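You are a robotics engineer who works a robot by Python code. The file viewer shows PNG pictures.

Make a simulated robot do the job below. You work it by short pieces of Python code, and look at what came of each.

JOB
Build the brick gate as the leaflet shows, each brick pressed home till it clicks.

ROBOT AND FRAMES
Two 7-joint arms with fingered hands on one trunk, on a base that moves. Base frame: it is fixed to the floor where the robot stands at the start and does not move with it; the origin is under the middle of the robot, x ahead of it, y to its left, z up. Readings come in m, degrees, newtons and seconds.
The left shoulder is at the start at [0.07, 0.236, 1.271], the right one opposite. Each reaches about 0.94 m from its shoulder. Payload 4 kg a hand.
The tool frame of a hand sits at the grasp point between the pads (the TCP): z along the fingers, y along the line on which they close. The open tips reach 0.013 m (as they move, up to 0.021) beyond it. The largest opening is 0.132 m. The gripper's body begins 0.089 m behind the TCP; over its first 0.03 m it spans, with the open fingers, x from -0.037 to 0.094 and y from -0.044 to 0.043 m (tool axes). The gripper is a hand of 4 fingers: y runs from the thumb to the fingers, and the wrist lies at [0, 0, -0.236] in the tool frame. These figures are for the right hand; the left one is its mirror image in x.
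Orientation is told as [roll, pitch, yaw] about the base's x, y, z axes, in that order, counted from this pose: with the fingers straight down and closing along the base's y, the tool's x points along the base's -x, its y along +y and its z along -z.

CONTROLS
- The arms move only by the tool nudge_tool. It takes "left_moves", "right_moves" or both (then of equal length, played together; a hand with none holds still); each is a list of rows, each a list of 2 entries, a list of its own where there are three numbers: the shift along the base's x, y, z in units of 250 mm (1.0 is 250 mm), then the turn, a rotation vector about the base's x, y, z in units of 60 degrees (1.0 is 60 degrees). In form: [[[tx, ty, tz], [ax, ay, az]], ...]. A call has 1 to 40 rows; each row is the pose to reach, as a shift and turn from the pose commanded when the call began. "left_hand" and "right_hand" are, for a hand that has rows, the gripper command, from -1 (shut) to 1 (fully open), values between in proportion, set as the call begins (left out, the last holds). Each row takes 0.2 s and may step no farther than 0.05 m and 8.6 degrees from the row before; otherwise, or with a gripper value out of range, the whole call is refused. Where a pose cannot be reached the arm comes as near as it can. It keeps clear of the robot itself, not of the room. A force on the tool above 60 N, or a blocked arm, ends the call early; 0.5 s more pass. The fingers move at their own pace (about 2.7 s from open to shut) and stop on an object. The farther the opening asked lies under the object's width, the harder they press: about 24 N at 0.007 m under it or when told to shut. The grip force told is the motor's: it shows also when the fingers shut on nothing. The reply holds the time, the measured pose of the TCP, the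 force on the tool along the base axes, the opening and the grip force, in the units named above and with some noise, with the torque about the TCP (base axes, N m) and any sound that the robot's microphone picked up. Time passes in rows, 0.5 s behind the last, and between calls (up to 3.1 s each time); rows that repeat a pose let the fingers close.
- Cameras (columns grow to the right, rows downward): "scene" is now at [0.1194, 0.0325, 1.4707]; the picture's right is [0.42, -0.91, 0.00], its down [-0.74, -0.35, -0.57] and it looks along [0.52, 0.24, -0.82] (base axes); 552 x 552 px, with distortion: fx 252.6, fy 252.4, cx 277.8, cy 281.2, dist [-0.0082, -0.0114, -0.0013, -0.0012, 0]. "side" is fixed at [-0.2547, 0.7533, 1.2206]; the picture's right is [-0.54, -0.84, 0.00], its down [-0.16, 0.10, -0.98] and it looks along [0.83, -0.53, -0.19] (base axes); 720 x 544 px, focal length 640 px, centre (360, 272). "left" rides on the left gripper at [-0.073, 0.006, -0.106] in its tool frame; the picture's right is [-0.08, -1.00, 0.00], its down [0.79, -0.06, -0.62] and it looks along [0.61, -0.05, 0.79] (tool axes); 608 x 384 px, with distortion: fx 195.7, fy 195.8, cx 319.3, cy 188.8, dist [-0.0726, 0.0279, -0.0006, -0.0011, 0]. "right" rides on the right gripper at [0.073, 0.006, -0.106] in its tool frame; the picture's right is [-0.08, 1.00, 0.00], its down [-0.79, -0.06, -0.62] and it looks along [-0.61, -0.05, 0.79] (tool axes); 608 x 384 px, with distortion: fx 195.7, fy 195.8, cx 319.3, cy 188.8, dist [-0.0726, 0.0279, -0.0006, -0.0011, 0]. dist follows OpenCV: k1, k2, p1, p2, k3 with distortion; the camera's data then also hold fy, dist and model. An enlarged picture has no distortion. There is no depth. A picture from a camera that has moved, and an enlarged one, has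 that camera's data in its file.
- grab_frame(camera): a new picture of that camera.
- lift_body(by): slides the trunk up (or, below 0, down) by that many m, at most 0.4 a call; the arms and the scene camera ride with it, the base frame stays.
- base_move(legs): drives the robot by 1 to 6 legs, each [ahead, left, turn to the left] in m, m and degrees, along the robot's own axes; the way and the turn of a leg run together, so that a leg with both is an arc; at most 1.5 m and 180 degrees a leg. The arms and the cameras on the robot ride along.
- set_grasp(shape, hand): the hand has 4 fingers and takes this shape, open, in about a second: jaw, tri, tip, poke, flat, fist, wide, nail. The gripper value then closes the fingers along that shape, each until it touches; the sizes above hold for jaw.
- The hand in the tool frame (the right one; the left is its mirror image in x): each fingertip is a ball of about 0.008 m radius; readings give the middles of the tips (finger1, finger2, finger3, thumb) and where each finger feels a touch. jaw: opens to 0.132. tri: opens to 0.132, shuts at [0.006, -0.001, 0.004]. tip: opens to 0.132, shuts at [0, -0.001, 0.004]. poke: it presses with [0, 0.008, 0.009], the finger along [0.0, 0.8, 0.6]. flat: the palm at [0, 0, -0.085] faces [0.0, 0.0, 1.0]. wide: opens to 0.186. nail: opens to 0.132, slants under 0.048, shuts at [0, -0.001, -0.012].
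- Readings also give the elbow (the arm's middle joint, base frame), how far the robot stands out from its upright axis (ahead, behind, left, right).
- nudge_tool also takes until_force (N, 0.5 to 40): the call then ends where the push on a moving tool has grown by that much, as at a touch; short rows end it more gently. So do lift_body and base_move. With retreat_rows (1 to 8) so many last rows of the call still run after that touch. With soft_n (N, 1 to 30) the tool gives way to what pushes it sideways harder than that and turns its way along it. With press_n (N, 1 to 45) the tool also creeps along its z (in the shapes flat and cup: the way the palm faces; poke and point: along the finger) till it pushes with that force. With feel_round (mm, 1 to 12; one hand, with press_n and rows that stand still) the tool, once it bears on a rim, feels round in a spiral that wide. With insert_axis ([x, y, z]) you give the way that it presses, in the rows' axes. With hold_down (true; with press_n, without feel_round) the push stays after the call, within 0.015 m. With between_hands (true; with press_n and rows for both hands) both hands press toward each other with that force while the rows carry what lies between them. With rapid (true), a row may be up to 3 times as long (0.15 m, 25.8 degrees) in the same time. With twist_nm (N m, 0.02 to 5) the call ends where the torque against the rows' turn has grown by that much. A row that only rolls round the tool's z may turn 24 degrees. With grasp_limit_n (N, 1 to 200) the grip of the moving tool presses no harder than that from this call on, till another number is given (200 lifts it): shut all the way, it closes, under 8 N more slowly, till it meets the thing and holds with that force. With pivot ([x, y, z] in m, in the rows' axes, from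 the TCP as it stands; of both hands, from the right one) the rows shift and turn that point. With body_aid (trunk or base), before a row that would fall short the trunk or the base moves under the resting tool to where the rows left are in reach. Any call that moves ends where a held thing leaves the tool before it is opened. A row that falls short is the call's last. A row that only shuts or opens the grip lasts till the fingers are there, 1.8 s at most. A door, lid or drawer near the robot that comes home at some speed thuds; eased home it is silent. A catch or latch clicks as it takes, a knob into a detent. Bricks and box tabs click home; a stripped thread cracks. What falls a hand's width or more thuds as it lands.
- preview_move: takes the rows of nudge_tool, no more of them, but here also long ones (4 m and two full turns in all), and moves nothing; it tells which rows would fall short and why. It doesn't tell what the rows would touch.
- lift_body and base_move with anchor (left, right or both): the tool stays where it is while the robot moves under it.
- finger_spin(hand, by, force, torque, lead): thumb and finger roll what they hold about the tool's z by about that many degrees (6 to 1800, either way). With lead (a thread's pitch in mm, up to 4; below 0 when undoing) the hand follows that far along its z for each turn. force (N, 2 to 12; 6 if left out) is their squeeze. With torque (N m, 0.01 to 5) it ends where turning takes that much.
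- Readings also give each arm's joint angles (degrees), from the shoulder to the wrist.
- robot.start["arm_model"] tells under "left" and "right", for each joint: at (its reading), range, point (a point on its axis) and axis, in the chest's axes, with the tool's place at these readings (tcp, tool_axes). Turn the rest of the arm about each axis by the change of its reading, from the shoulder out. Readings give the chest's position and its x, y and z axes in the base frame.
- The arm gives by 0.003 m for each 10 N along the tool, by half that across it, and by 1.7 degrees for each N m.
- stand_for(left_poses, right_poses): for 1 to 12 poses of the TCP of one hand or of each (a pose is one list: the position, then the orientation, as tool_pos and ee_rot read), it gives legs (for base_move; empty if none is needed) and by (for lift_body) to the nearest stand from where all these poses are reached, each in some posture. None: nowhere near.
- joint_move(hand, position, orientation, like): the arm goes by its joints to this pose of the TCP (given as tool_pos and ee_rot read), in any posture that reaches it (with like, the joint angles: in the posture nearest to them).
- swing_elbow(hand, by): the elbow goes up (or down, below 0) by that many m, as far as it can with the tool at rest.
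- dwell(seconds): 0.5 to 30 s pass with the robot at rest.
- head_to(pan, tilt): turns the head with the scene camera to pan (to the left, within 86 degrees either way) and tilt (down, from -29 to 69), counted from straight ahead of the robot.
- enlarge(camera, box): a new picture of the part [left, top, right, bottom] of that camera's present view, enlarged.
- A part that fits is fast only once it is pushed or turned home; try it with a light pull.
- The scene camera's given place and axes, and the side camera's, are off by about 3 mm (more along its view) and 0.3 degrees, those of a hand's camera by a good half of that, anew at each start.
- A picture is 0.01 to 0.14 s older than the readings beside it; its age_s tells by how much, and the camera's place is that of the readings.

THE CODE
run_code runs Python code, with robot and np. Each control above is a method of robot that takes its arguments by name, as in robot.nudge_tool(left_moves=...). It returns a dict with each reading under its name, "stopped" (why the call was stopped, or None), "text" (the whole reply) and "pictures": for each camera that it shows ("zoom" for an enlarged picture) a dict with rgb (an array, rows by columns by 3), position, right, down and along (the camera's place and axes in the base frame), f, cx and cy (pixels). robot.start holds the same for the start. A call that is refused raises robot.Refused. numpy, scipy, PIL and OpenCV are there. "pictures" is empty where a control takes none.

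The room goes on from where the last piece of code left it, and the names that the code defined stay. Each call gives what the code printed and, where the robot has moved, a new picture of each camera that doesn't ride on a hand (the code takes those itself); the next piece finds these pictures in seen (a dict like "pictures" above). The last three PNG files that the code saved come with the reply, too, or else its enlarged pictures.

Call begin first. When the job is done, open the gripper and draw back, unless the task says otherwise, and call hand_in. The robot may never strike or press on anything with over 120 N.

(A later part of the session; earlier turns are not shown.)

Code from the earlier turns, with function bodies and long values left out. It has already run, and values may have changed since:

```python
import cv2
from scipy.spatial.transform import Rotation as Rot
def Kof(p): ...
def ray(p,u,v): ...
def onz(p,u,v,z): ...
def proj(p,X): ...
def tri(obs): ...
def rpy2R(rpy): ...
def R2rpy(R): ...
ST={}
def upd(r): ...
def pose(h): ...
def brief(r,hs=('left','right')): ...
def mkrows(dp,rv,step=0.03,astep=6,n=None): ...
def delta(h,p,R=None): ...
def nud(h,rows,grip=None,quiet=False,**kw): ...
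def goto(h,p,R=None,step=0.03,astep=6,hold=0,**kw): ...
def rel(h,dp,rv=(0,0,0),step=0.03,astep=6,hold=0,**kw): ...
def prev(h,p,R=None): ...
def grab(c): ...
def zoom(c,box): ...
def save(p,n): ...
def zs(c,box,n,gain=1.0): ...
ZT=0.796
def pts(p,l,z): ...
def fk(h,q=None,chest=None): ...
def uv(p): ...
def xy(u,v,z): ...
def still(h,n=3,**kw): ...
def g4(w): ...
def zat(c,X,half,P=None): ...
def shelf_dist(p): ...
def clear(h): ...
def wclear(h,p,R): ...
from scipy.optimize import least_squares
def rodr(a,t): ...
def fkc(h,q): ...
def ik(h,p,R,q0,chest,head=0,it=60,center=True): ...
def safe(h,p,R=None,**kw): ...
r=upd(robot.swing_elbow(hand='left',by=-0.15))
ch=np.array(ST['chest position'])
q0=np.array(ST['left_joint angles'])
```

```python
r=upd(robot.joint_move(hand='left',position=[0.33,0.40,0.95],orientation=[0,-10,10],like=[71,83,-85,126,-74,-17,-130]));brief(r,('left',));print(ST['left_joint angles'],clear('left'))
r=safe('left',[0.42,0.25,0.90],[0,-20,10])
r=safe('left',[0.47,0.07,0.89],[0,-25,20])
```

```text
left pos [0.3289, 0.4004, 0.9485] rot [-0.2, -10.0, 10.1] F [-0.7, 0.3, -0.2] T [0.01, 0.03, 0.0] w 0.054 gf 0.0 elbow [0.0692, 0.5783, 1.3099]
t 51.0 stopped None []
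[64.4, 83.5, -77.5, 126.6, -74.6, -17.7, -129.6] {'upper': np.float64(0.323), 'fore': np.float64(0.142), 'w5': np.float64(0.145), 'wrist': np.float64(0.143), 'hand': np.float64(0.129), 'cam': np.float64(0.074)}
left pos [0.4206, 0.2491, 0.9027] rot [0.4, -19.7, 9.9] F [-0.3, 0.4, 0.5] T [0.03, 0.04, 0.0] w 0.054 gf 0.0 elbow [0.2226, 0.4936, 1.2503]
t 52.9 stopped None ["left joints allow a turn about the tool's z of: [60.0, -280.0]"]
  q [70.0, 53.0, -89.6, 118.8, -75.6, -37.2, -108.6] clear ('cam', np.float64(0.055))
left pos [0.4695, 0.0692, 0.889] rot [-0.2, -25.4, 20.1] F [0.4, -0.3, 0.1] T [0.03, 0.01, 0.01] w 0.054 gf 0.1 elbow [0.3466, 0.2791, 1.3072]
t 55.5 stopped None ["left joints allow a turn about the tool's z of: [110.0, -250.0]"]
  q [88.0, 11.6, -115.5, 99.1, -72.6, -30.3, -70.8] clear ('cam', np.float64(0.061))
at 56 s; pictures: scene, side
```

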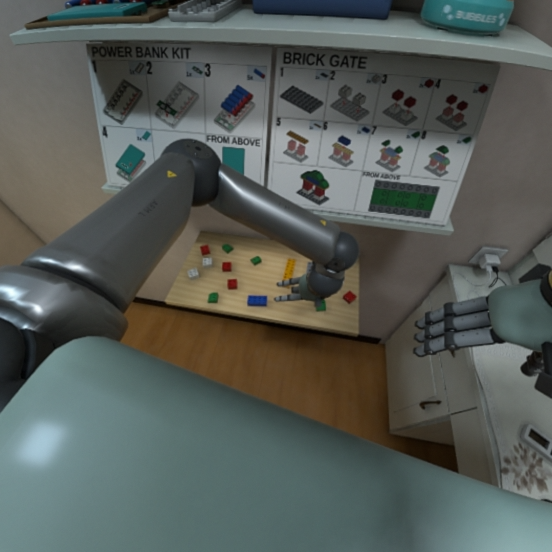

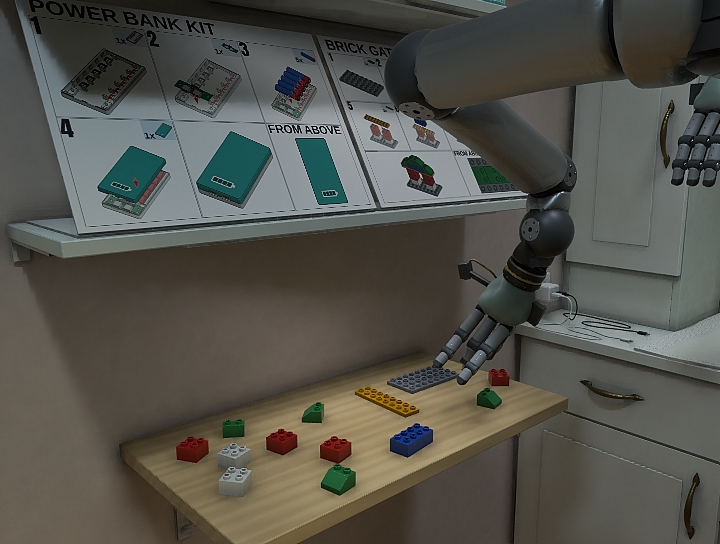

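```python
from scipy.ndimage import map_coordinates, gaussian_filter
DIM=dict(pitch=0.016,gap=0.0002,hb=0.0192,hp=0.0064,sr=0.0048,sh=0.004,ir=0.003,lip=0.0064)
KIND={'b22':(2,2,'hb'),'b42':(4,2,'hb'),'p82':(8,2,'hp'),'p84':(8,4,'hp'),'sl':(2,2,'hb')}
def model(kind,D=None):
    # origin: middle of the underside; x along the long side; slope falls toward +x
    D=D or DIM;nx,ny,hk=KIND[kind];h=D[hk];a=nx*D['pitch']/2-D['gap']/2;b=ny*D['pitch']/2-D['gap']/2
    prof=[(-a,0),(a,0),(a,h),(-a,h)] if kind!='sl' else [(-a,0),(a,0),(a,D['lip']),(0,h),(-a,h)]
    n=len(prof);N=[]
    for i in range(n):
        d=np.subtract(prof[(i+1)%n],prof[i]);N.append(np.array([d[1],0,-d[0]])/np.linalg.norm(d))
    E=[]
    for i in range(n):
        x,z=prof[i];x2,z2=prof[(i+1)%n]
        E.append(([x,-b,z],[x,b,z],N[i],N[i-1]))
        for s in(-1,1): E.append(([x,s*b,z],[x2,s*b,z2],N[i],np.array([0,s,0.])))
    X=[];T=[];N1=[];N2=[];typ=[]
    for p,q,n1,n2 in E:
        p=np.array(p);q=np.array(q);L=np.linalg.norm(q-p);k=int(round(L/0.002))
        for s in (np.arange(k)+0.5)/k:
            if min(s,1-s)*L<0.0009: continue
            X.append(p+(q-p)*s);T.append((q-p)/L);N1.append(n1);N2.append(n2);typ.append(3 if max(p[2],q[2])==0 else 0)
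    studs=[((i-(nx-1)/2)*D['pitch'],(j-(ny-1)/2)*D['pitch']) for i in range(nx if kind!='sl' else 1) for j in range(ny)]
    for sx,sy in studs:
        for rr,ty in((D['sr'],1),(D['ir'],2)):
            for t in np.arange(12)*np.pi/6:
                X.append([sx+rr*np.cos(t),sy+rr*np.sin(t),h+D['sh']]);T.append([-np.sin(t),np.cos(t),0]);N1.append([0,0,1.]);N2.append([0,0,1.]);typ.append(ty)
    planes=[(N[i],N[i]@[prof[i][0],0,prof[i][1]]) for i in range(n)]+[(np.array([0,1.,0]),b),(np.array([0,-1.,0]),b)]
    return dict(X=np.array(X),T=np.array(T),N1=np.array(N1),N2=np.array(N2),typ=np.array(typ),planes=planes,studs=np.array(studs),h=h)
def Tm(p,R):
    T=np.eye(4);T[:3,:3]=R;T[:3,3]=p;return T
def Tz(x,y,z,yaw): return Tm([x,y,z],Rot.from_euler('z',yaw,degrees=True).as_matrix())
def Td(v): return Tm(v[:3],Rot.from_rotvec(v[3:6]).as_matrix())
def ap(T,X): return np.asarray(X)@T[:3,:3].T+T[:3,3]
def inv(T): return np.linalg.inv(T)
def desc(T): return np.r_[T[:3,3]*1000,Rot.from_matrix(T[:3,:3]).as_euler('xyz',degrees=True)].round(2)
def camT(p):
    R=np.array([p['right'],p['down'],p['along']],float).T
    U,_,V=np.linalg.svd(R);return Tm(p['position'],U@V)
CAL={c:np.eye(4) for c in('scene','side','left','right')}
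def cT(p): return camT(p)@CAL[p['cam']]
def pj(p,X,C=None):
    C=cT(p) if C is None else C
    c=ap(inv(C),np.atleast_2d(X));x=c[:,0]/c[:,2];y=c[:,1]/c[:,2]
    if 'dist' in p and np.any(p['dist']):
        k1,k2,p1,p2,k3=p['dist'];r2=x*x+y*y;f=1+k1*r2+k2*r2*r2
        x,y=x*f+2*p1*x*y+p2*(r2+2*x*x),y*f+p1*(r2+2*y*y)+2*p2*x*y
    return np.c_[x*p['f']+p['cx'],y*p.get('fy',p['f'])+p['cy']]
def occl_convex(Xw,o,kind,T,eps=0.0004):
    M=getm(kind);Ti=inv(T);X=ap(Ti,Xw);O=ap(Ti,o);d=O-X;lo=np.zeros(len(X));hi=np.ones(len(X))
    for n,c in M['planes']:
        num=c-eps-X@n;den=d@n
        t=num/np.where(np.abs(den)<1e-12,1e-12,den)
        hi=np.where(den>0,np.minimum(hi,t),hi);lo=np.where(den<0,np.maximum(lo,t),lo)
    oc=lo<hi
    for sx,sy in M['studs']:
        for zz in(0.001,0.0025,DIM['sh']-0.0001):
            t=(M['h']+zz-X[:,2])/np.where(np.abs(d[:,2])<1e-9,1e-9,d[:,2]);Q=X+d*t[:,None]
            oc|=(t>1e-4)&(t<1)&(np.hypot(Q[:,0]-sx,Q[:,1]-sy)<DIM['sr']+0.0005)
    return oc
_MC={}
def getm(kind):
    key=(kind,tuple(DIM.values()))
    if key not in _MC:_MC[key]=model(kind)
    return _MC[key]
def occl_caps(Xw,o,caps):
    oc=np.zeros(len(Xw),bool);d=o-Xw;L=np.linalg.norm(d,axis=1);d=d/L[:,None]
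    for c,r in caps:
        t=np.clip(((c-Xw)*d).sum(1),0,L);oc|=np.linalg.norm(Xw+d*t[:,None]-c,axis=1)<r
    return oc
def handballs(h):
    p,R=pose(h);B=[];tips=np.array(ST[h+'_fingertips'])
    for i,t in enumerate(tips):
        s=1 if i<3 else -1
        root=np.array([t[0],s*0.032,-0.09])
        out=abs(t[1])
        k1=t+np.array([0,s*np.interp(out,[0.01,0.03,0.075],[0.017,0.016,0.0]),-np.interp(out,[0.01,0.075],[0.014,0.022])])
        k2=(k1+root)/2+np.array([0,s*np.interp(out,[0.01,0.075],[0.018,0.004]),0.004])
        for a,b,r in((t,k1,0.0095),(k1,k2,0.013),(k2,root,0.014)):
            for u in np.linspace(0,1,5):B.append((p+R@(a+(b-a)*u),r))
    return B
def shot(c,X=None,size=0.05):
    P=grab(c);P['cam']=c
    if X is not None:
        C=cT(P);d=ap(inv(C),np.array(X))[2];H,W=P['rgb'].shape[:2]
        hh=max(P['f']*size/d,H/12);hw=hh*W/H;hw=min(hw,W/2);hh=min(hh,H/2)
        u,v=pj(P,X)[0];u=np.clip(u,hw,W-hw);v=np.clip(v,hh,H-hh)
        P=zoom(c,[u-hw,v-hh,u+hw,v+hh]);P['cam']=c
    P['balls']=handballs('left')+handballs('right');P['tool']={h:Tm(*pose(h)) for h in('left','right')}
    return P
def visible(p,kind,T,others=(),C=None):
    M=getm(kind);C=cT(p) if C is None else C;o=C[:3,3];X=ap(T,M['X']);R=T[:3,:3]
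    d=o-X;d/=np.linalg.norm(d,axis=1)[:,None]
    a=(M['N1']@R.T*d).sum(1);b=(M['N2']@R.T*d).sum(1)
    vis=(np.maximum(a,b)>0.08)
    vis&=~occl_convex(X,o,kind,T)
    for k,To in others: vis&=~occl_convex(X,o,k,To)
    vis&=~occl_caps(X,o,p.get('balls',[]))
    uv_=pj(p,X,C);H,W=p['rgb'].shape[:2]
    vis&=(uv_[:,0]>6)&(uv_[:,0]<W-7)&(uv_[:,1]>6)&(uv_[:,1]<H-7)&(ap(inv(C),X)[:,2]>0.02)
    return vis
def prep(p):
    if '_g' not in p:
        im=np.sqrt(p['rgb'].astype(np.float32)+4);p['_g']=[gaussian_filter(im[...,i],0.9) for i in range(3)]
    return p['_g']
def match(p,kind,T,rad_m,others=(),C=None):
    M=getm(kind);C=cT(p) if C is None else C;vis=visible(p,kind,T,others,C);idx=np.where(vis)[0]
    if len(idx)==0:return None
    X=ap(T,M['X'][idx]);Tn=M['T'][idx]@T[:3,:3].T
    u=pj(p,X,C);t=pj(p,X+Tn*1e-4,C)-u;t/=np.linalg.norm(t,axis=1)[:,None]+1e-12;n=np.c_[-t[:,1],t[:,0]]
    sc_=p['f']/np.median(ap(inv(C),X)[:,2]);rad=max(1.5,rad_m*sc_);s=np.arange(-np.ceil(rad)-1,np.ceil(rad)+1.01,0.5)
    G=prep(p);g=np.zeros((len(idx),len(s)))
    for ch in G:
        v=0
        for k in(-1.5,0,1.5):
            q=u[:,None,:]+n[:,None,:]*s[None,:,None]+t[:,None,:]*k
            v=v+map_coordinates(ch,[q[...,1]-0.5,q[...,0]-0.5],order=1,mode='nearest')/3
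        g+=np.gradient(v,0.5,axis=1)**2
    g=np.sqrt(g);pk=np.zeros_like(g,bool);pk[:,1:-1]=(g[:,1:-1]>=g[:,:-2])&(g[:,1:-1]>g[:,2:])
    sc2=np.where(pk,g*np.exp(-0.5*(s/rad)**2*1.5),0);j=np.clip(sc2.argmax(1),1,len(s)-2);i=np.arange(len(j))
    a,b,c=g[i,j-1],g[i,j],g[i,j+1];off=s[j]+0.5*np.clip(0.5*(a-c)/np.minimum(a-2*b+c,-1e-9),-1,1)
    w=np.where(sc2.max(1)>0,np.clip((b-0.05)/0.35,0,1),0)*np.where(M['typ'][idx]==3,0.6,1)
    return dict(idx=idx,u=u+n*off[:,None],n=n,w=w,sc=sc_)
def fit(pics,kind,T,dof=(0,1,5),rads=(0.002,0.0015,0.001,0.0007,0.0005,0.0005),others=(),ret=False):
    M=getm(kind);dof=list(dof)
    for rad in rads:
        ms=[(p,cT(p),match(p,kind,T,rad,others)) for p in pics];ms=[m for m in ms if m[2] is not None]
        def mk(x):
            v=np.zeros(6);v[dof]=x;v[:3]*=1e-3;v[3:]*=0.02;return T@Td(v)
        def res(x):
            T2=mk(x);return np.concatenate([((pj(p,ap(T2,M['X'][m['idx']]),C)-m['u'])*m['n']).sum(1)*m['w'] for p,C,m in ms]+[x*0.05])
        s=least_squares(res,np.zeros(len(dof)),loss='cauchy',f_scale=max(0.6,rad*ms[0][2]['sc']*0.3));T=mk(s.x)
    q=(int(sum((m['w']>0.5).sum() for _,_,m in ms)),round(float(np.median(np.abs(s.fun[np.abs(s.fun)>1e-9]))),2))
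    return (T,q,ms) if ret else (T,q)
def coarse(p,kind,T,rng=0.006,others=(),st=0.0005):
    # slide the model in the picture plane to the best edge score
    M=getm(kind);C=cT(p);idx=np.where(visible(p,kind,T,others))[0];X=ap(T,M['X'][idx]);u=pj(p,X);t=pj(p,X+M['T'][idx]@T[:3,:3].T*1e-4)-u
    t/=np.linalg.norm(t,axis=1)[:,None];n=np.c_[-t[:,1],t[:,0]];G=[gaussian_filter(g,1.0) for g in prep(p)];GG=[np.gradient(g) for g in G]
    best=(-1,None)
    for dx in np.arange(-rng,rng+1e-9,st):
        for dy in np.arange(-rng,rng+1e-9,st):
            q=pj(p,X+[dx,dy,0],C);qi=np.clip(q[:,1].astype(int),0,G[0].shape[0]-1),np.clip(q[:,0].astype(int),0,G[0].shape[1]-1)
            sc_=np.minimum(np.sqrt(sum((gx[qi]*n[:,0]+gy[qi]*n[:,1])**2 for gy,gx in GG)),0.45).sum()
            if sc_>best[0]:best=(sc_,[dx,dy,0])
    T=T.copy();T[:3,3]+=best[1];return T
def draw(p,items,scale=1.5,gain=1.3,others=()):
    im=np.clip(p['rgb']*float(gain),0,255).astype(np.uint8);im=cv2.resize(im,None,fx=scale,fy=scale,interpolation=cv2.INTER_CUBIC)
    for i,(kind,T) in enumerate(items):
        M=getm(kind);vis=visible(p,kind,T,[it for j,it in enumerate(items) if j!=i]+list(others))
        for u in pj(p,ap(T,M['X'][vis]))*scale: cv2.circle(im,(int(round((u[0]-.5)*8)),int(round((u[1]-.5)*8))),9,(255,0,255) if i==0 else (0,255,255),-1,cv2.LINE_AA,3)
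    return im
def stack(ims,name,vert=True):
    if vert:
        W=max(i.shape[1] for i in ims);im=np.vstack([np.pad(i,((0,0),(0,W-i.shape[1]),(0,0))) for i in ims])
    else:
        H=max(i.shape[0] for i in ims);im=np.hstack([np.pad(i,((0,H-i.shape[0]),(0,0),(0,0))) for i in ims])
    save(im,name)
def sl(x,y,a): return ('sl',Tz(x+0.008*np.cos(np.radians(a)),y+0.008*np.sin(np.radians(a)),ZT,a))
B={'R1':('b22',Tz(.5692,.5068,ZT,41)),'W1':('b22',Tz(.5166,.4662,ZT,28)),'W2':('b22',Tz(.4536,.4889,ZT,47.8)),'R2':('b22',Tz(.5237,.3923,ZT,21.4)),'R3':('b22',Tz(.4616,.3392,ZT,24)),'R4':('b22',Tz(.547,-.0514,ZT,-33.2)),
'G1':sl(.6021,.4338,-24.9),'G2':sl(.3929,.3698,108.6),'G3':sl(.5857,.3002,52.6),'G4':sl(.491,.0346,-153.7),
'B':('b42',Tz(.4295,.233,ZT,109)),'Y':('p82',Tz(.5796,.1739,ZT,7.3)),'P':('p84',Tz(.6303,.0551,ZT,99.2))}
out=[]
for n,c in(('G4','left'),('R4','left'),('G4','side')):
    k,T=B[n];p=shot(c,T[:3,3]+[0,0,0.01],0.035);T=coarse(p,k,T,0.008);T,q=fit([p],k,T);print(n,c,desc(T),q);save(draw(p,[(k,T)]),f'{n}{c}.png')
```

```text
G4 left [ 482.01   30.07  796.      0.      0.   -157.2 ] (133, 0.56)
R4 left [546.8  -55.51 796.     0.     0.   -32.02] (200, 0.83)
G4 side [ 487.62   21.33  796.      0.      0.   -156.83] (161, 0.31)
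at 56 s; pictures: G4left.png, R4left.png, G4side.png
```

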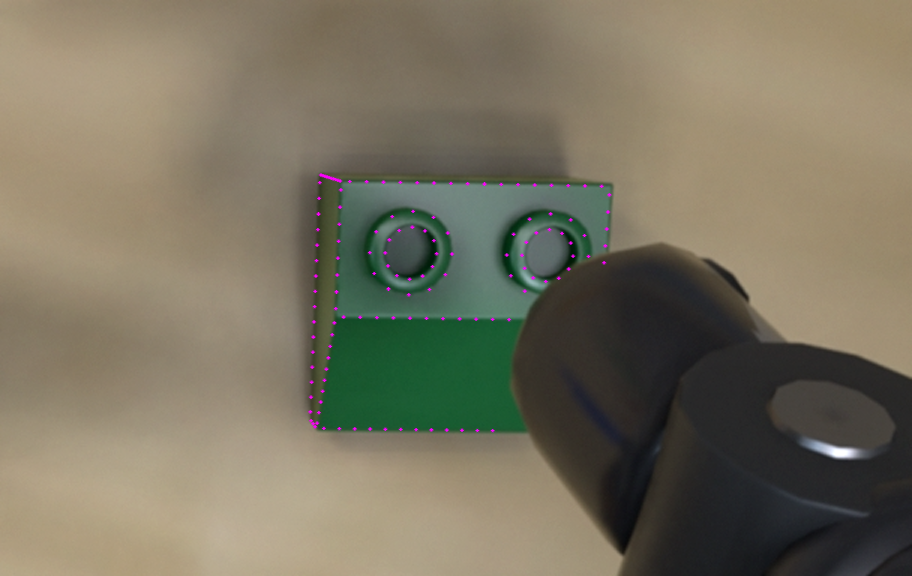

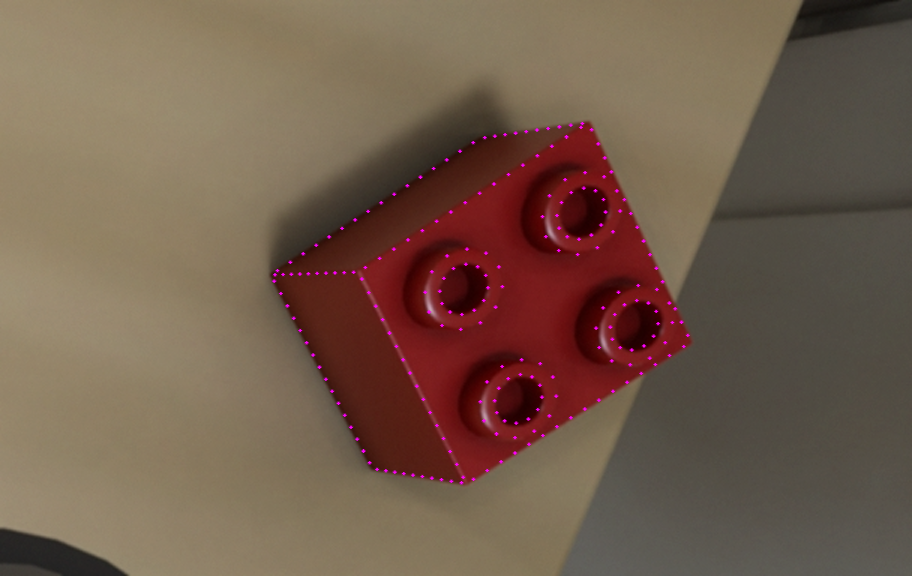

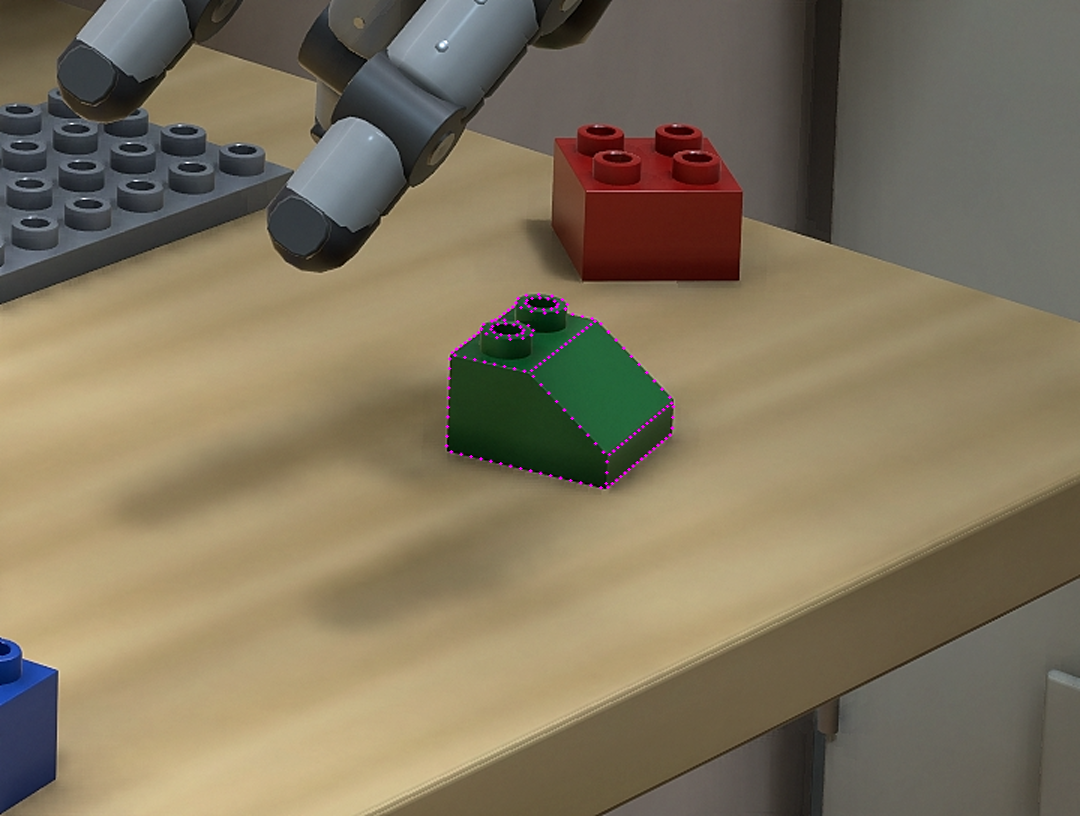

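```python
VIEWS=[]
def inview(c,T,m=25):
    P=grab(c);P['cam']=c;C=cT(P);H,W=P['rgb'].shape[:2];u=pj(P,T[:3,3])[0];d=ap(inv(C),T[:3,3])
    return d[2]>0.05 and m<u[0]<W-m and m<u[1]<H-m and np.linalg.norm(d)<0.33 and not(c=='left' and u[1]>290)
SZ={'b22':0.035,'sl':0.035,'b42':0.045,'p82':0.06,'p84':0.06}
def collect(g,names):
    got=[]
    for n in names:
        k,T=B[n]
        if inview('left',T):
            p=shot('left',T[:3,3]+[0,0,0.008],SZ[k]);p['g']=g
            if visible(p,k,T).sum()>90: VIEWS.append((n,p));got.append(n)
    print(g,got)
names=['G4','R4','P','B','Y','R3','G3']
collect(0,names)
for g,(p_,o) in enumerate([([0.53,0.06,0.87],[0,-38,5]),([0.45,0.14,0.88],[0,-5,10]),([0.45,0.10,0.88],[0,0,60]),([0.45,0.11,0.90],[0,0,100]),([0.44,0.14,0.89],[0,0,150])],1):
    safe('left',p_,o,quiet=True,hold=2);print(ST['left_joint angles'],min(clear('left').values()));collect(g,names)
```

```text
0 ['G4', 'R4', 'B']
[87.5, 11.5, -124.3, 95.3, -53.5, -43.5, -93.3] 0.067
1 ['G4', 'R4', 'P', 'Y', 'G3']
[92.5, 26.6, -119.3, 99.1, -61.1, -7.1, -98.5] 0.045
2 ['G4', 'R4', 'B', 'R3']
[85.9, 21.9, -109.0, 90.6, -69.5, -4.4, -51.1] 0.026
3 ['P']
[86.5, 24.5, -106.2, 92.8, -72.4, -3.8, -12.1] 0.026
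4 ['G4', 'P', 'Y']
[84.1, 29.2, -104.5, 95.7, -73.4, -7.4, 36.1] 0.029
5 ['G4', 'B', 'Y', 'R3', 'G3']
at 65 s; pictures: scene, side, 187_zoom.png, 190_zoom.png, 193_zoom.png
```

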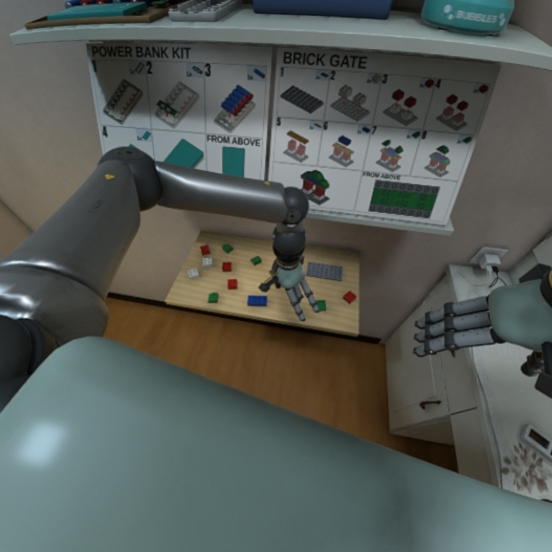

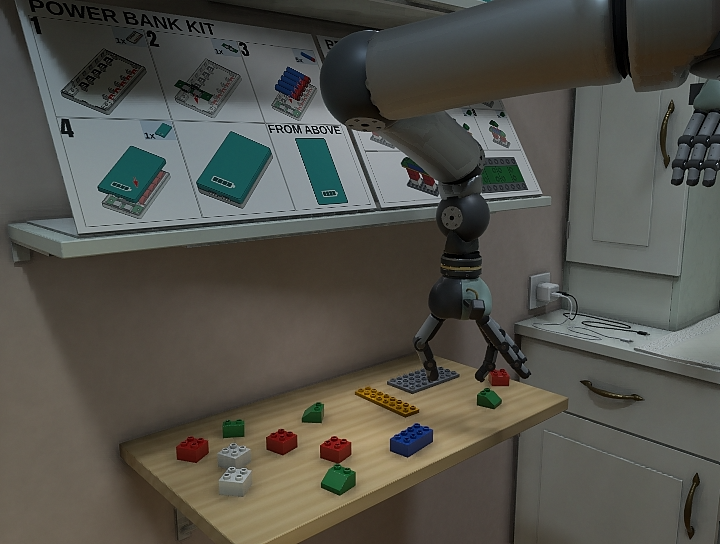

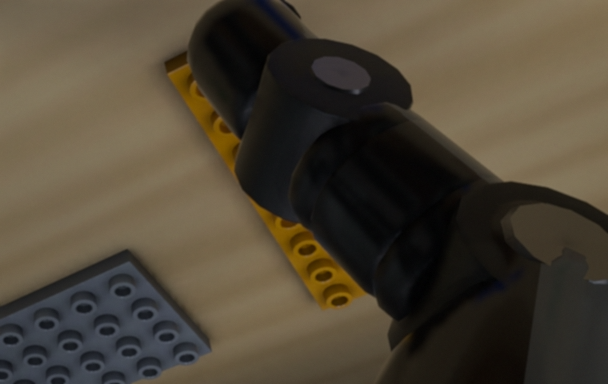

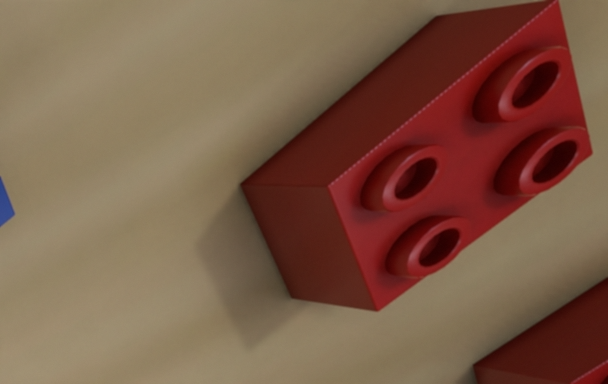

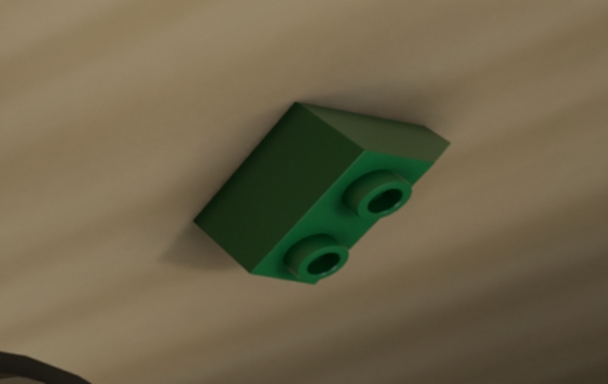

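```python
for n,(k,T) in B.items():
    for c in('side','scene'):
        p=shot(c,T[:3,3]+[0,0,0.008],SZ[k]);p['g']=c;VIEWS.append((n,p))
FT=[];th=[]
for n,p in VIEWS:
    k,T=B[n];oth=[b for m,b in B.items() if m!=n and np.linalg.norm(b[1][:3,3]-T[:3,3])<0.12]
    if visible(p,k,T).sum()<60: print('skip',n,p['g']);FT.append(None);continue
    T=coarse(p,k,T,0.012 if p['cam']=='side' else 0.006,st=0.001)
    T,q=fit([p],k,T,dof=(0,1,5),rads=(0.002,0.0015,0.001))
    T,q,ms=fit([p],k,T,dof=(0,1,2,5) if p['cam']=='left' else (0,1,5),rads=(0.001,0.0007,0.0005,0.0005),ret=True)
    FT.append((T,q,ms[0][2]));print(n,p['g'],desc(T),q)
    im=draw(p,[(k,T)],scale=0.6);im=cv2.resize(im,(300,200));cv2.putText(im,f"{len(FT)-1} {n} {p['g']}",(3,14),0,0.5,(255,255,255),1);th.append(im)
def grid(th,nc,name):
    th=th+[np.zeros_like(th[0])]*(-len(th)%nc);save(np.vstack([np.hstack(th[i:i+nc]) for i in range(0,len(th),nc)]),name)
grid(th[:24],4,'g1.png');grid(th[24:],4,'g2.png')
```

```text
G4 0 [ 482.1    30.73  799.17    0.      0.   -156.92] (133, 0.48)
R4 0 [546.1  -53.96 798.36   0.     0.   -32.27] (203, 0.38)
B 0 [427.41 237.   795.32   0.     0.   107.96] (119, 0.31)
G4 1 [ 482.25   30.45  798.44    0.      0.   -156.95] (168, 0.5)
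R4 1 [546.32 -53.99 798.74   0.     0.   -32.07] (140, 0.36)
P 1 [629.31  54.41 798.35   0.     0.    99.27] (844, 0.57)
Y 1 [579.97 174.17 800.41   0.     0.     7.25] (512, 0.43)
G3 1 [591.73 309.43 798.57   0.     0.    53.34] (150, 0.23)
G4 2 [ 482.79   30.03  798.65    0.      0.   -156.74] (161, 0.39)
R4 2 [546.92 -54.74 798.1    0.     0.   -32.  ] (204, 0.46)
B 2 [428.47 234.01 799.23   0.     0.   108.23] (362, 0.42)
R3 2 [460.94 342.78 798.57   0.     0.    25.32] (178, 0.4)
P 3 [632.28  56.02 797.07   0.     0.    99.11] (653, 0.7)
G4 4 [ 480.79   32.07  797.86    0.      0.   -156.82] (135, 0.19)
P 4 [627.65  56.99 799.86   0.     0.    99.13] (483, 0.44)
Y 4 [578.91 176.68 796.71   0.     0.     7.13] (470, 0.5)
G4 5 [ 481.2    29.95  797.95    0.      0.   -156.88] (88, 0.28)
B 5 [426.31 234.47 799.44   0.     0.   108.14] (323, 0.36)
Y 5 [576.38 175.43 800.91   0.     0.     7.2 ] (165, 0.32)
R3 5 [459.84 343.79 797.95   0.     0.    25.4 ] (194, 0.39)
G3 5 [590.76 309.83 798.12   0.     0.    53.03] (152, 0.18)
R1 side [574.13 503.36 796.     0.     0.    39.35] (198, 0.46)
R1 scene [569.38 506.8  796.     0.     0.    38.91] (184, 0.52)
W1 side [521.16 462.71 796.     0.     0.    27.79] (197, 0.5)
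W1 scene [516.9  466.66 796.     0.     0.    28.47] (191, 0.27)
W2 side [458.   485.72 796.     0.     0.    46.46] (198, 0.5)
W2 scene [454.11 489.47 796.     0.     0.    46.89] (171, 0.21)
R2 side [528.61 387.4  796.     0.     0.    22.78] (202, 0.46)
R2 scene [524.32 392.16 796.     0.     0.    23.22] (210, 0.46)
R3 side [465.86 334.28 796.     0.     0.    25.32] (204, 0.37)
R3 scene [462.3  339.73 796.     0.     0.    25.56] (209, 0.39)
R4 side [551.35 -63.   796.     0.     0.   -32.4 ] (173, 0.32)
R4 scene [547.12 -51.8  796.     0.     0.   -31.71] (213, 0.4)
G1 side [614.17 426.3  796.     0.     0.   -24.45] (122, 0.36)
G1 scene [609.54 431.06 796.     0.     0.   -24.01] (173, 0.33)
G2 side [393.72 372.98 796.     0.     0.   108.94] (168, 0.39)
G2 scene [390.37 378.07 796.     0.     0.   109.19] (182, 0.36)
G3 side [595.83 300.37 796.     0.     0.    53.07] (180, 0.24)
G3 scene [591.23 306.85 796.     0.     0.    52.95] (177, 0.36)
G4 side [ 487.53   21.42  796.      0.      0.   -156.71] (159, 0.28)
G4 scene [ 484.     31.26  796.      0.      0.   -156.68] (85, 0.24)
B side [433.28 225.96 796.     0.     0.   108.05] (337, 0.35)
B scene [429.96 232.82 796.     0.     0.   108.14] (332, 0.41)
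Y side [584.59 166.43 796.     0.     0.     7.33] (575, 0.46)
Y scene [572.66 179.16 796.     0.     0.     9.29] (144, 0.23)
P side [635.04  45.81 796.     0.     0.    99.16] (738, 0.47)
P scene [630.75  54.78 796.     0.     0.    99.33] (875, 0.4)
at 65 s; pictures: g1.png, g2.png
```

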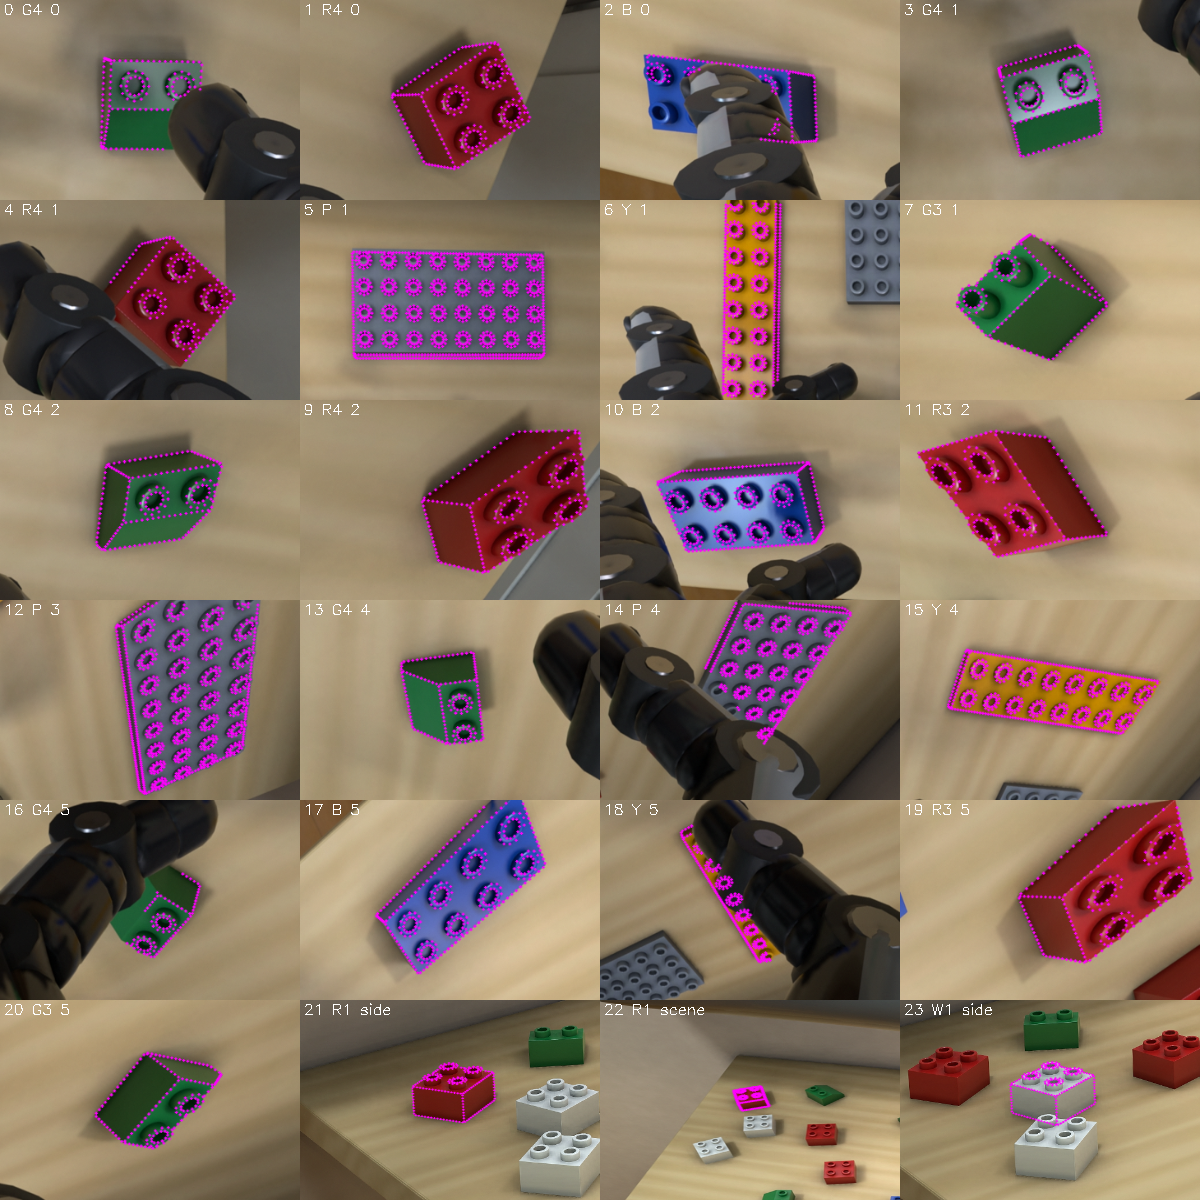

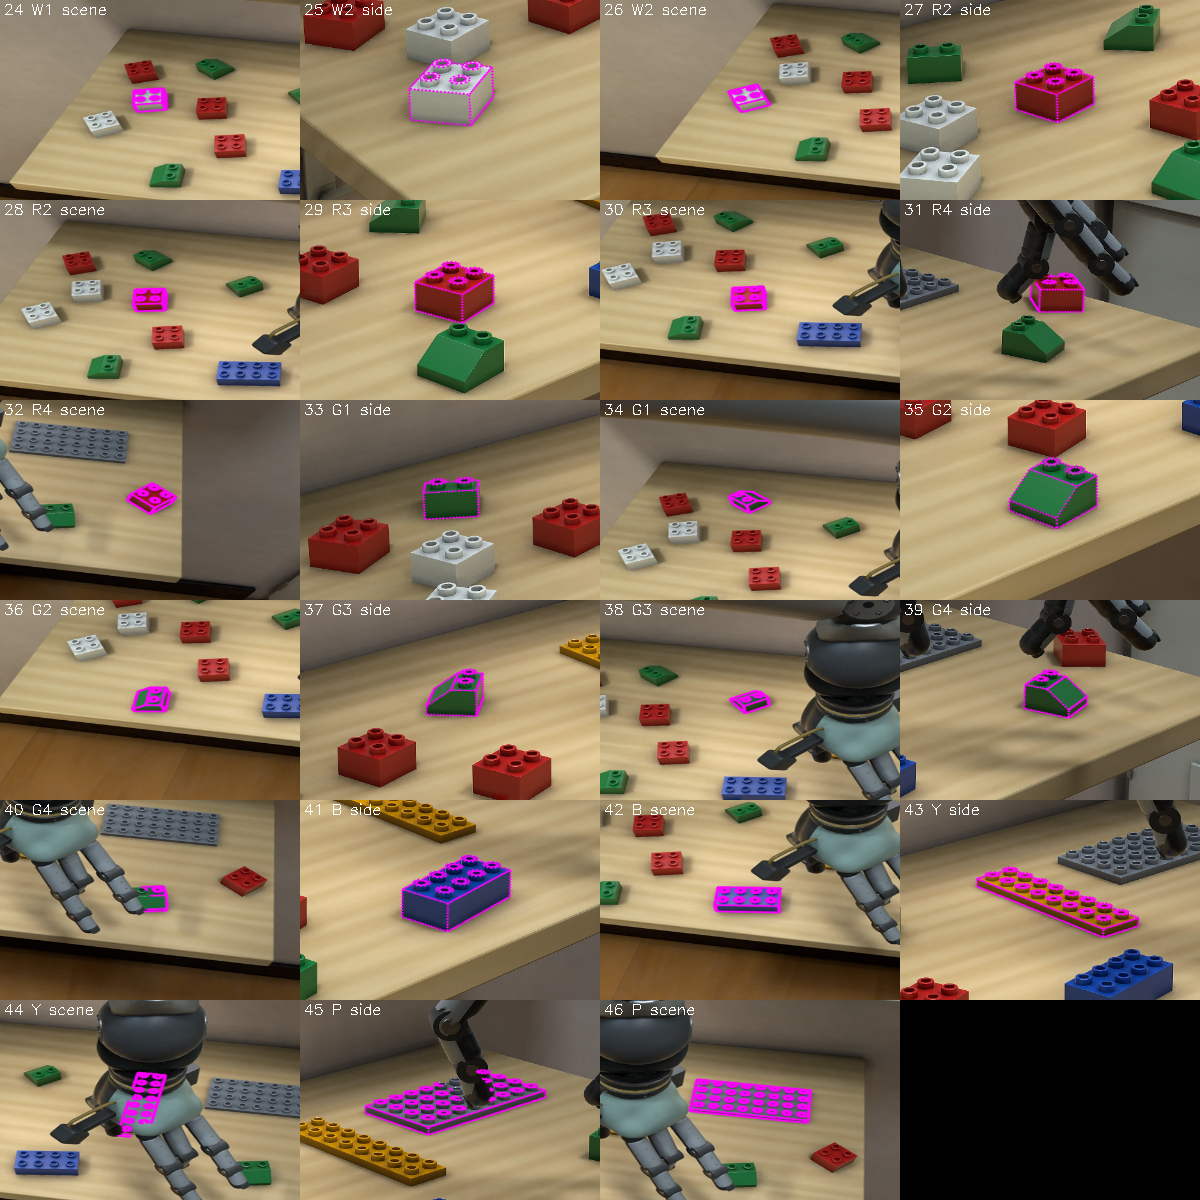

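```python
use=[i for i in range(len(VIEWS)) if i not in(2,44,18)]
dk=['pitch','gap','hb','hp','sr','sh','ir','lip']
dX={k:[(model(k,{**DIM,d:DIM[d]+1e-6})['X']-model(k)['X'])/1e-6 for d in dk] for k in KIND}
X0={k:model(k)['X'] for k in KIND}
bn=list(B);cams=['left','side','scene'];lv=[i for i in use if VIEWS[i][1]['cam']!='side']
def unpack(x):
    o=0;cal={}
    for c in cams: cal[c]=Td(x[o:o+6]*[1e-3,1e-3,1e-3,.01,.01,.01]);o+=6
    z=0.798+x[o]*1e-3;o+=1;dd=x[o:o+8]*1e-3;o+=8;Ts={}
    for n in bn:
        T=B[n][1]@Td(np.r_[x[o]*1e-3,x[o+1]*1e-3,0,0,0,x[o+2]*.02]);T[2,3]=z;Ts[n]=T;o+=3
    nu={}
    for i in lv: nu[i]=x[o:o+6];o+=6
    return cal,z,dd,Ts,nu
CT={i:camT(VIEWS[i][1]) for i in use}
def res(x):
    cal,z,dd,Ts,nu=unpack(x);out=[]
    XX={k:X0[k]+sum(d*j for d,j in zip(dd,dX[k])) for k in KIND}
    for i in use:
        n,p=VIEWS[i];m=FT[i][2];C=CT[i]@cal[p['cam']]
        if i in nu: C=C@Td(nu[i]*[3e-4,3e-4,3e-4,1e-3,1e-3,1e-3])
        e=((pj(p,ap(Ts[n],XX[B[n][0]][m['idx']]),C)-m['u'])*m['n']).sum(1)*m['w']
        e=np.sign(e)*np.sqrt(2*(np.sqrt(1+(e/0.6)**2)-1))*min(1,np.sqrt(60/len(e)))
        out.append(e)
    out+=[nu[i] for i in lv]+[x[:18]/np.tile([3,3,3,.5,.5,.5],3),x[19:27]/[.01,.3,.3,.3,1,1,1,1]]
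    return np.concatenate(out)
import time;t0=time.time()
from scipy.sparse import lil_matrix
nx_=18+1+8+3*len(bn)+6*len(lv);r0=res(np.zeros(nx_));sp=lil_matrix((len(r0),nx_),dtype=int);o=0
for i in use:
    n,p=VIEWS[i];L=len(FT[i][2]['idx']);ci=cams.index(p['cam']);sp[o:o+L,ci*6:ci*6+6]=1;sp[o:o+L,18:27]=1;j=27+3*bn.index(n);sp[o:o+L,j:j+3]=1
    if i in lv: j=27+3*len(bn)+6*lv.index(i);sp[o:o+L,j:j+6]=1
    o+=L
for k_ in range(6*len(lv)): sp[o+k_,27+3*len(bn)+k_]=1
o+=6*len(lv)
for k_ in range(18): sp[o+k_,k_]=1
for k_ in range(8): sp[o+18+k_,19+k_]=1
from scipy.optimize._numdiff import approx_derivative,group_columns
grp=group_columns(sp);x=np.zeros(nx_)
for it in range(15):
    Jm=approx_derivative(res,x,method='2-point',abs_step=1e-4,sparsity=(sp,grp)).toarray();r_=res(x)
    dx=np.linalg.solve(Jm.T@Jm+1e-4*np.eye(nx_),-Jm.T@r_);a_=1
    while (res(x+a_*dx)**2).sum()>(r_**2).sum() and a_>0.01:a_/=2
    x=x+a_*dx
cal,z,dd,Ts,nu=unpack(x);print(time.time()-t0,(r0**2).sum(),(res(x)**2).sum(),len(r0))
for c in cams:print(c,desc(cal[c]))
print(z,{d:round((DIM[d]+v)*1000,2) for d,v in zip(dk,dd)})
for n in bn:print(n,desc(Ts[n]),uv(Ts[n][:3,3]))
for i in lv:print(i,VIEWS[i][1]['g'],nu[i].round(1))
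```

```text
5.983315706253052 42325.787406304386 1544.7841344111016 13293
left [-0.27  0.89  1.93 -0.01 -0.03  0.11]
side [-1.59  0.77 -2.26  0.02 -0.04  0.14]
scene [-1.31  0.36 -4.87  0.04  0.02  0.19]
0.7989090937459681 {'pitch': np.float64(16.0), 'gap': np.float64(0.54), 'hb': np.float64(18.89), 'hp': np.float64(6.03), 'sr': np.float64(4.63), 'sh': np.float64(4.22), 'ir': np.float64(2.88), 'lip': np.float64(6.85)}
R1 [569.02 508.36 798.91   0.     0.    38.99] [0.1002 0.708 ]
W1 [516.09 468.03 798.91   0.     0.    27.94] [0.0417 0.6763]
W2 [453.17 490.96 798.91   0.     0.    46.49] [-0.017   0.7086]
R2 [523.29 393.28 798.91   0.     0.    22.76] [0.0373 0.6014]
R3 [460.59 340.69 798.91   0.     0.    25.2 ] [-0.0328  0.559 ]
R4 [544.33 -52.62 798.91   0.     0.   -32.23] [-0.0105  0.1575]
G1 [608.7  431.86 798.91   0.     0.   -24.31] [0.1276 0.6263]
G2 [388.8  379.17 798.91   0.     0.   109.15] [-0.0978  0.6081]
G3 [589.86 306.93 798.91   0.     0.    53.03] [0.0898 0.5058]
G4 [ 481.15   31.01  798.91    0.      0.   -157.02] [-0.0601  0.2499]
B [427.78 233.46 798.91   0.     0.   108.06] [-0.0817  0.4581]
Y [578.53 174.01 798.91   0.     0.     7.06] [0.0582 0.3762]
P [628.4   54.32 798.91   0.     0.    99.09] [0.089  0.2503]
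0 0 [-0.1 -1.3  0.1  0.4 -0.  -0.6]
1 0 [-0.  -1.1  0.   0.6 -0.3 -0.9]
3 1 [-0.2  1.1 -1.2 -1.   0.1  0. ]
4 1 [ 0.2  1.3  0.3 -0.5 -0.2  0.5]
5 1 [ 0.3 -1.5 -2.9  1.8  0.4  0.4]
6 1 [-0.1  1.2 -0.  -0.7 -0.2 -0.4]
7 1 [-0.2  1.1 -0.  -0.7 -0.3 -0.7]
8 2 [-0.4 -0.6  0.   0.4 -0.4 -0.1]
9 2 [-0.5 -0.3  0.   0.1 -0.7 -0.2]
10 2 [-0.  -1.3  0.2  0.8  0.3  0.8]
11 2 [ 0.2 -1.3 -0.   0.9  0.3  0.7]
12 3 [-3.   2.4  0.3 -2.3 -0.4  1.1]
13 4 [ 1.2  1.3  0.2 -0.7  0.9  0. ]
14 4 [ 1.3  0.9  1.4 -0.1 -0.3  0. ]
15 4 [-0.2  2.2 -0.6 -1.4  1.5  0.9]
16 5 [ 0.7 -1.   0.   0.9  0.7  0.5]
17 5 [ 1.  -1.5  1.2  0.4 -0.2 -0.3]
19 5 [-0.3 -0.6  0.6  0.4 -0.9 -0.5]
20 5 [-0.3 -1.   0.2  0.5 -0.7 -1.2]
22 scene [-0.1 -0.1 -0.1  0.2 -0.3 -0. ]
24 scene [-0.1 -0.   0.   0.  -0.2  0.1]
26 scene [-0.1 -0.   0.1 -0.1 -0.1  0.1]
28 scene [-0.1 -0.1 -0.1  0.1 -0.3  0.1]
30 scene [-0.1  0.  -0.  -0.1 -0.2 -0. ]
32 scene [ 0.2 -0.  -0.1 -0.   0.5  0.1]
34 scene [-0.   0.  -0.1  0.  -0.  -0. ]
36 scene [ 0.   0.  -0.1 -0.1 -0.   0.1]
38 scene [ 0.1  0.  -0.1 -0.   0.3 -0.1]
40 scene [ 0.   0.  -0.  -0.1  0.1  0. ]
42 scene [-0.   0.1  0.1 -0.1 -0.1 -0.1]
46 scene [ 0.1 -0.   0.1 -0.1  0.2  0. ]
at 65 s; pictures: none, as the robot has not moved
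```

```python
for c in cams: CAL[c]=cal[c]
for d,v in zip(dk,dd): DIM[d]=round(DIM[d]+v,5)
ZT=0.7988
for n in bn:
    T=Ts[n].copy();T[2,3]=ZT;B[n]=(B[n][0],T)
MID=np.array([0,-0.001,0.004])
def yawof(T): return np.degrees(np.arctan2(T[1,0],T[0,0]))
def tcp_for(G,yaw,tilt,roll=0):
    R=rpy2R([roll,-tilt,yaw]);return np.array(G)-R@MID,R
def near_yaw(T,want,sym=90):
    y=yawof(T);return y+sym*round((want-y)/sym)
def settle(h,p,R,tol=0.0004,n=3):
    for i in range(n):
        dp,rv=delta(h,p,R)
        if np.linalg.norm(dp)<tol and np.linalg.norm(rv)<0.25:break
        r=goto(h,p,R,hold=1,quiet=True)
        if r['stopped']:raise RuntimeError(r['stopped'])
def look(n,cams_=('left',),dof=(0,1,5),co=0.003,name=None,update=True):
    k,T=B[n];oth=[b for m,b in B.items() if m!=n and np.linalg.norm(b[1][:3,3]-T[:3,3])<0.12]
    ps=[shot(c,T[:3,3]+[0,0,0.008],SZ[k]) for c in cams_]
    T0=T
    if co:T=coarse(ps[0],k,T,co,oth)
    T,q=fit(ps,k,T,dof=dof,others=oth,rads=(0.0015,0.001,0.0007,0.0005,0.0005))
    print(n,'seen',desc(T),'moved',((T[:3,3]-T0[:3,3])*1000).round(1),q)
    if update:B[n]=(k,T)
    if name: stack([draw(p,[(k,T)],scale=1.0,others=oth) for p in ps],name)
    return T,ps
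def tipsw(h='left'):
    p,R=pose(h);return p+np.array(ST[h+'_fingertips'])@R.T
k,T=B['G4'];yaw=near_yaw(T,20,180);G=ap(T,[-0.003,0,0.013])
safe('left',[0.45,0.09,0.89],[0,-8,85],quiet=True)
p,R=tcp_for(G+[0,0,0.035],yaw,12);safe('left',p,R,grip=g4(0.05),hold=1);settle('left',p,R)
T,ps=look('G4',name='a.png');print(clear('left'),tipsw())
```

```text
left pos [0.4821, 0.0352, 0.8509] rot [-0.1, -11.7, 23.4] F [0.2, 0.9, 0.7] T [0.0, 0.03, -0.02] w 0.0499 gf 0.1 elbow [0.3497, 0.231, 1.3173]
t 70.8 stopped None ["left joints allow a turn about the tool's z of: [110.0, -260.0]"]
  q [90.6, 3.9, -124.6, 83.5, -58.4, -7.2, -75.7] clear ('w5', np.float64(0.062))
G4 seen [ 481.91   32.37  798.8     0.      0.   -156.95] moved [0.8 1.4 0. ] (164, 0.33)
{'upper': np.float64(0.096), 'fore': np.float64(0.061), 'w5': np.float64(0.06), 'wrist': np.float64(0.063), 'hand': np.float64(0.071), 'cam': np.float64(0.09)} [[0.464  0.1331 0.866 ]
 [0.4731 0.0624 0.8459]
 [0.4225 0.1155 0.8576]
 [0.4994 0.0001 0.8469]]
at 73 s; pictures: scene, side, a.png
```

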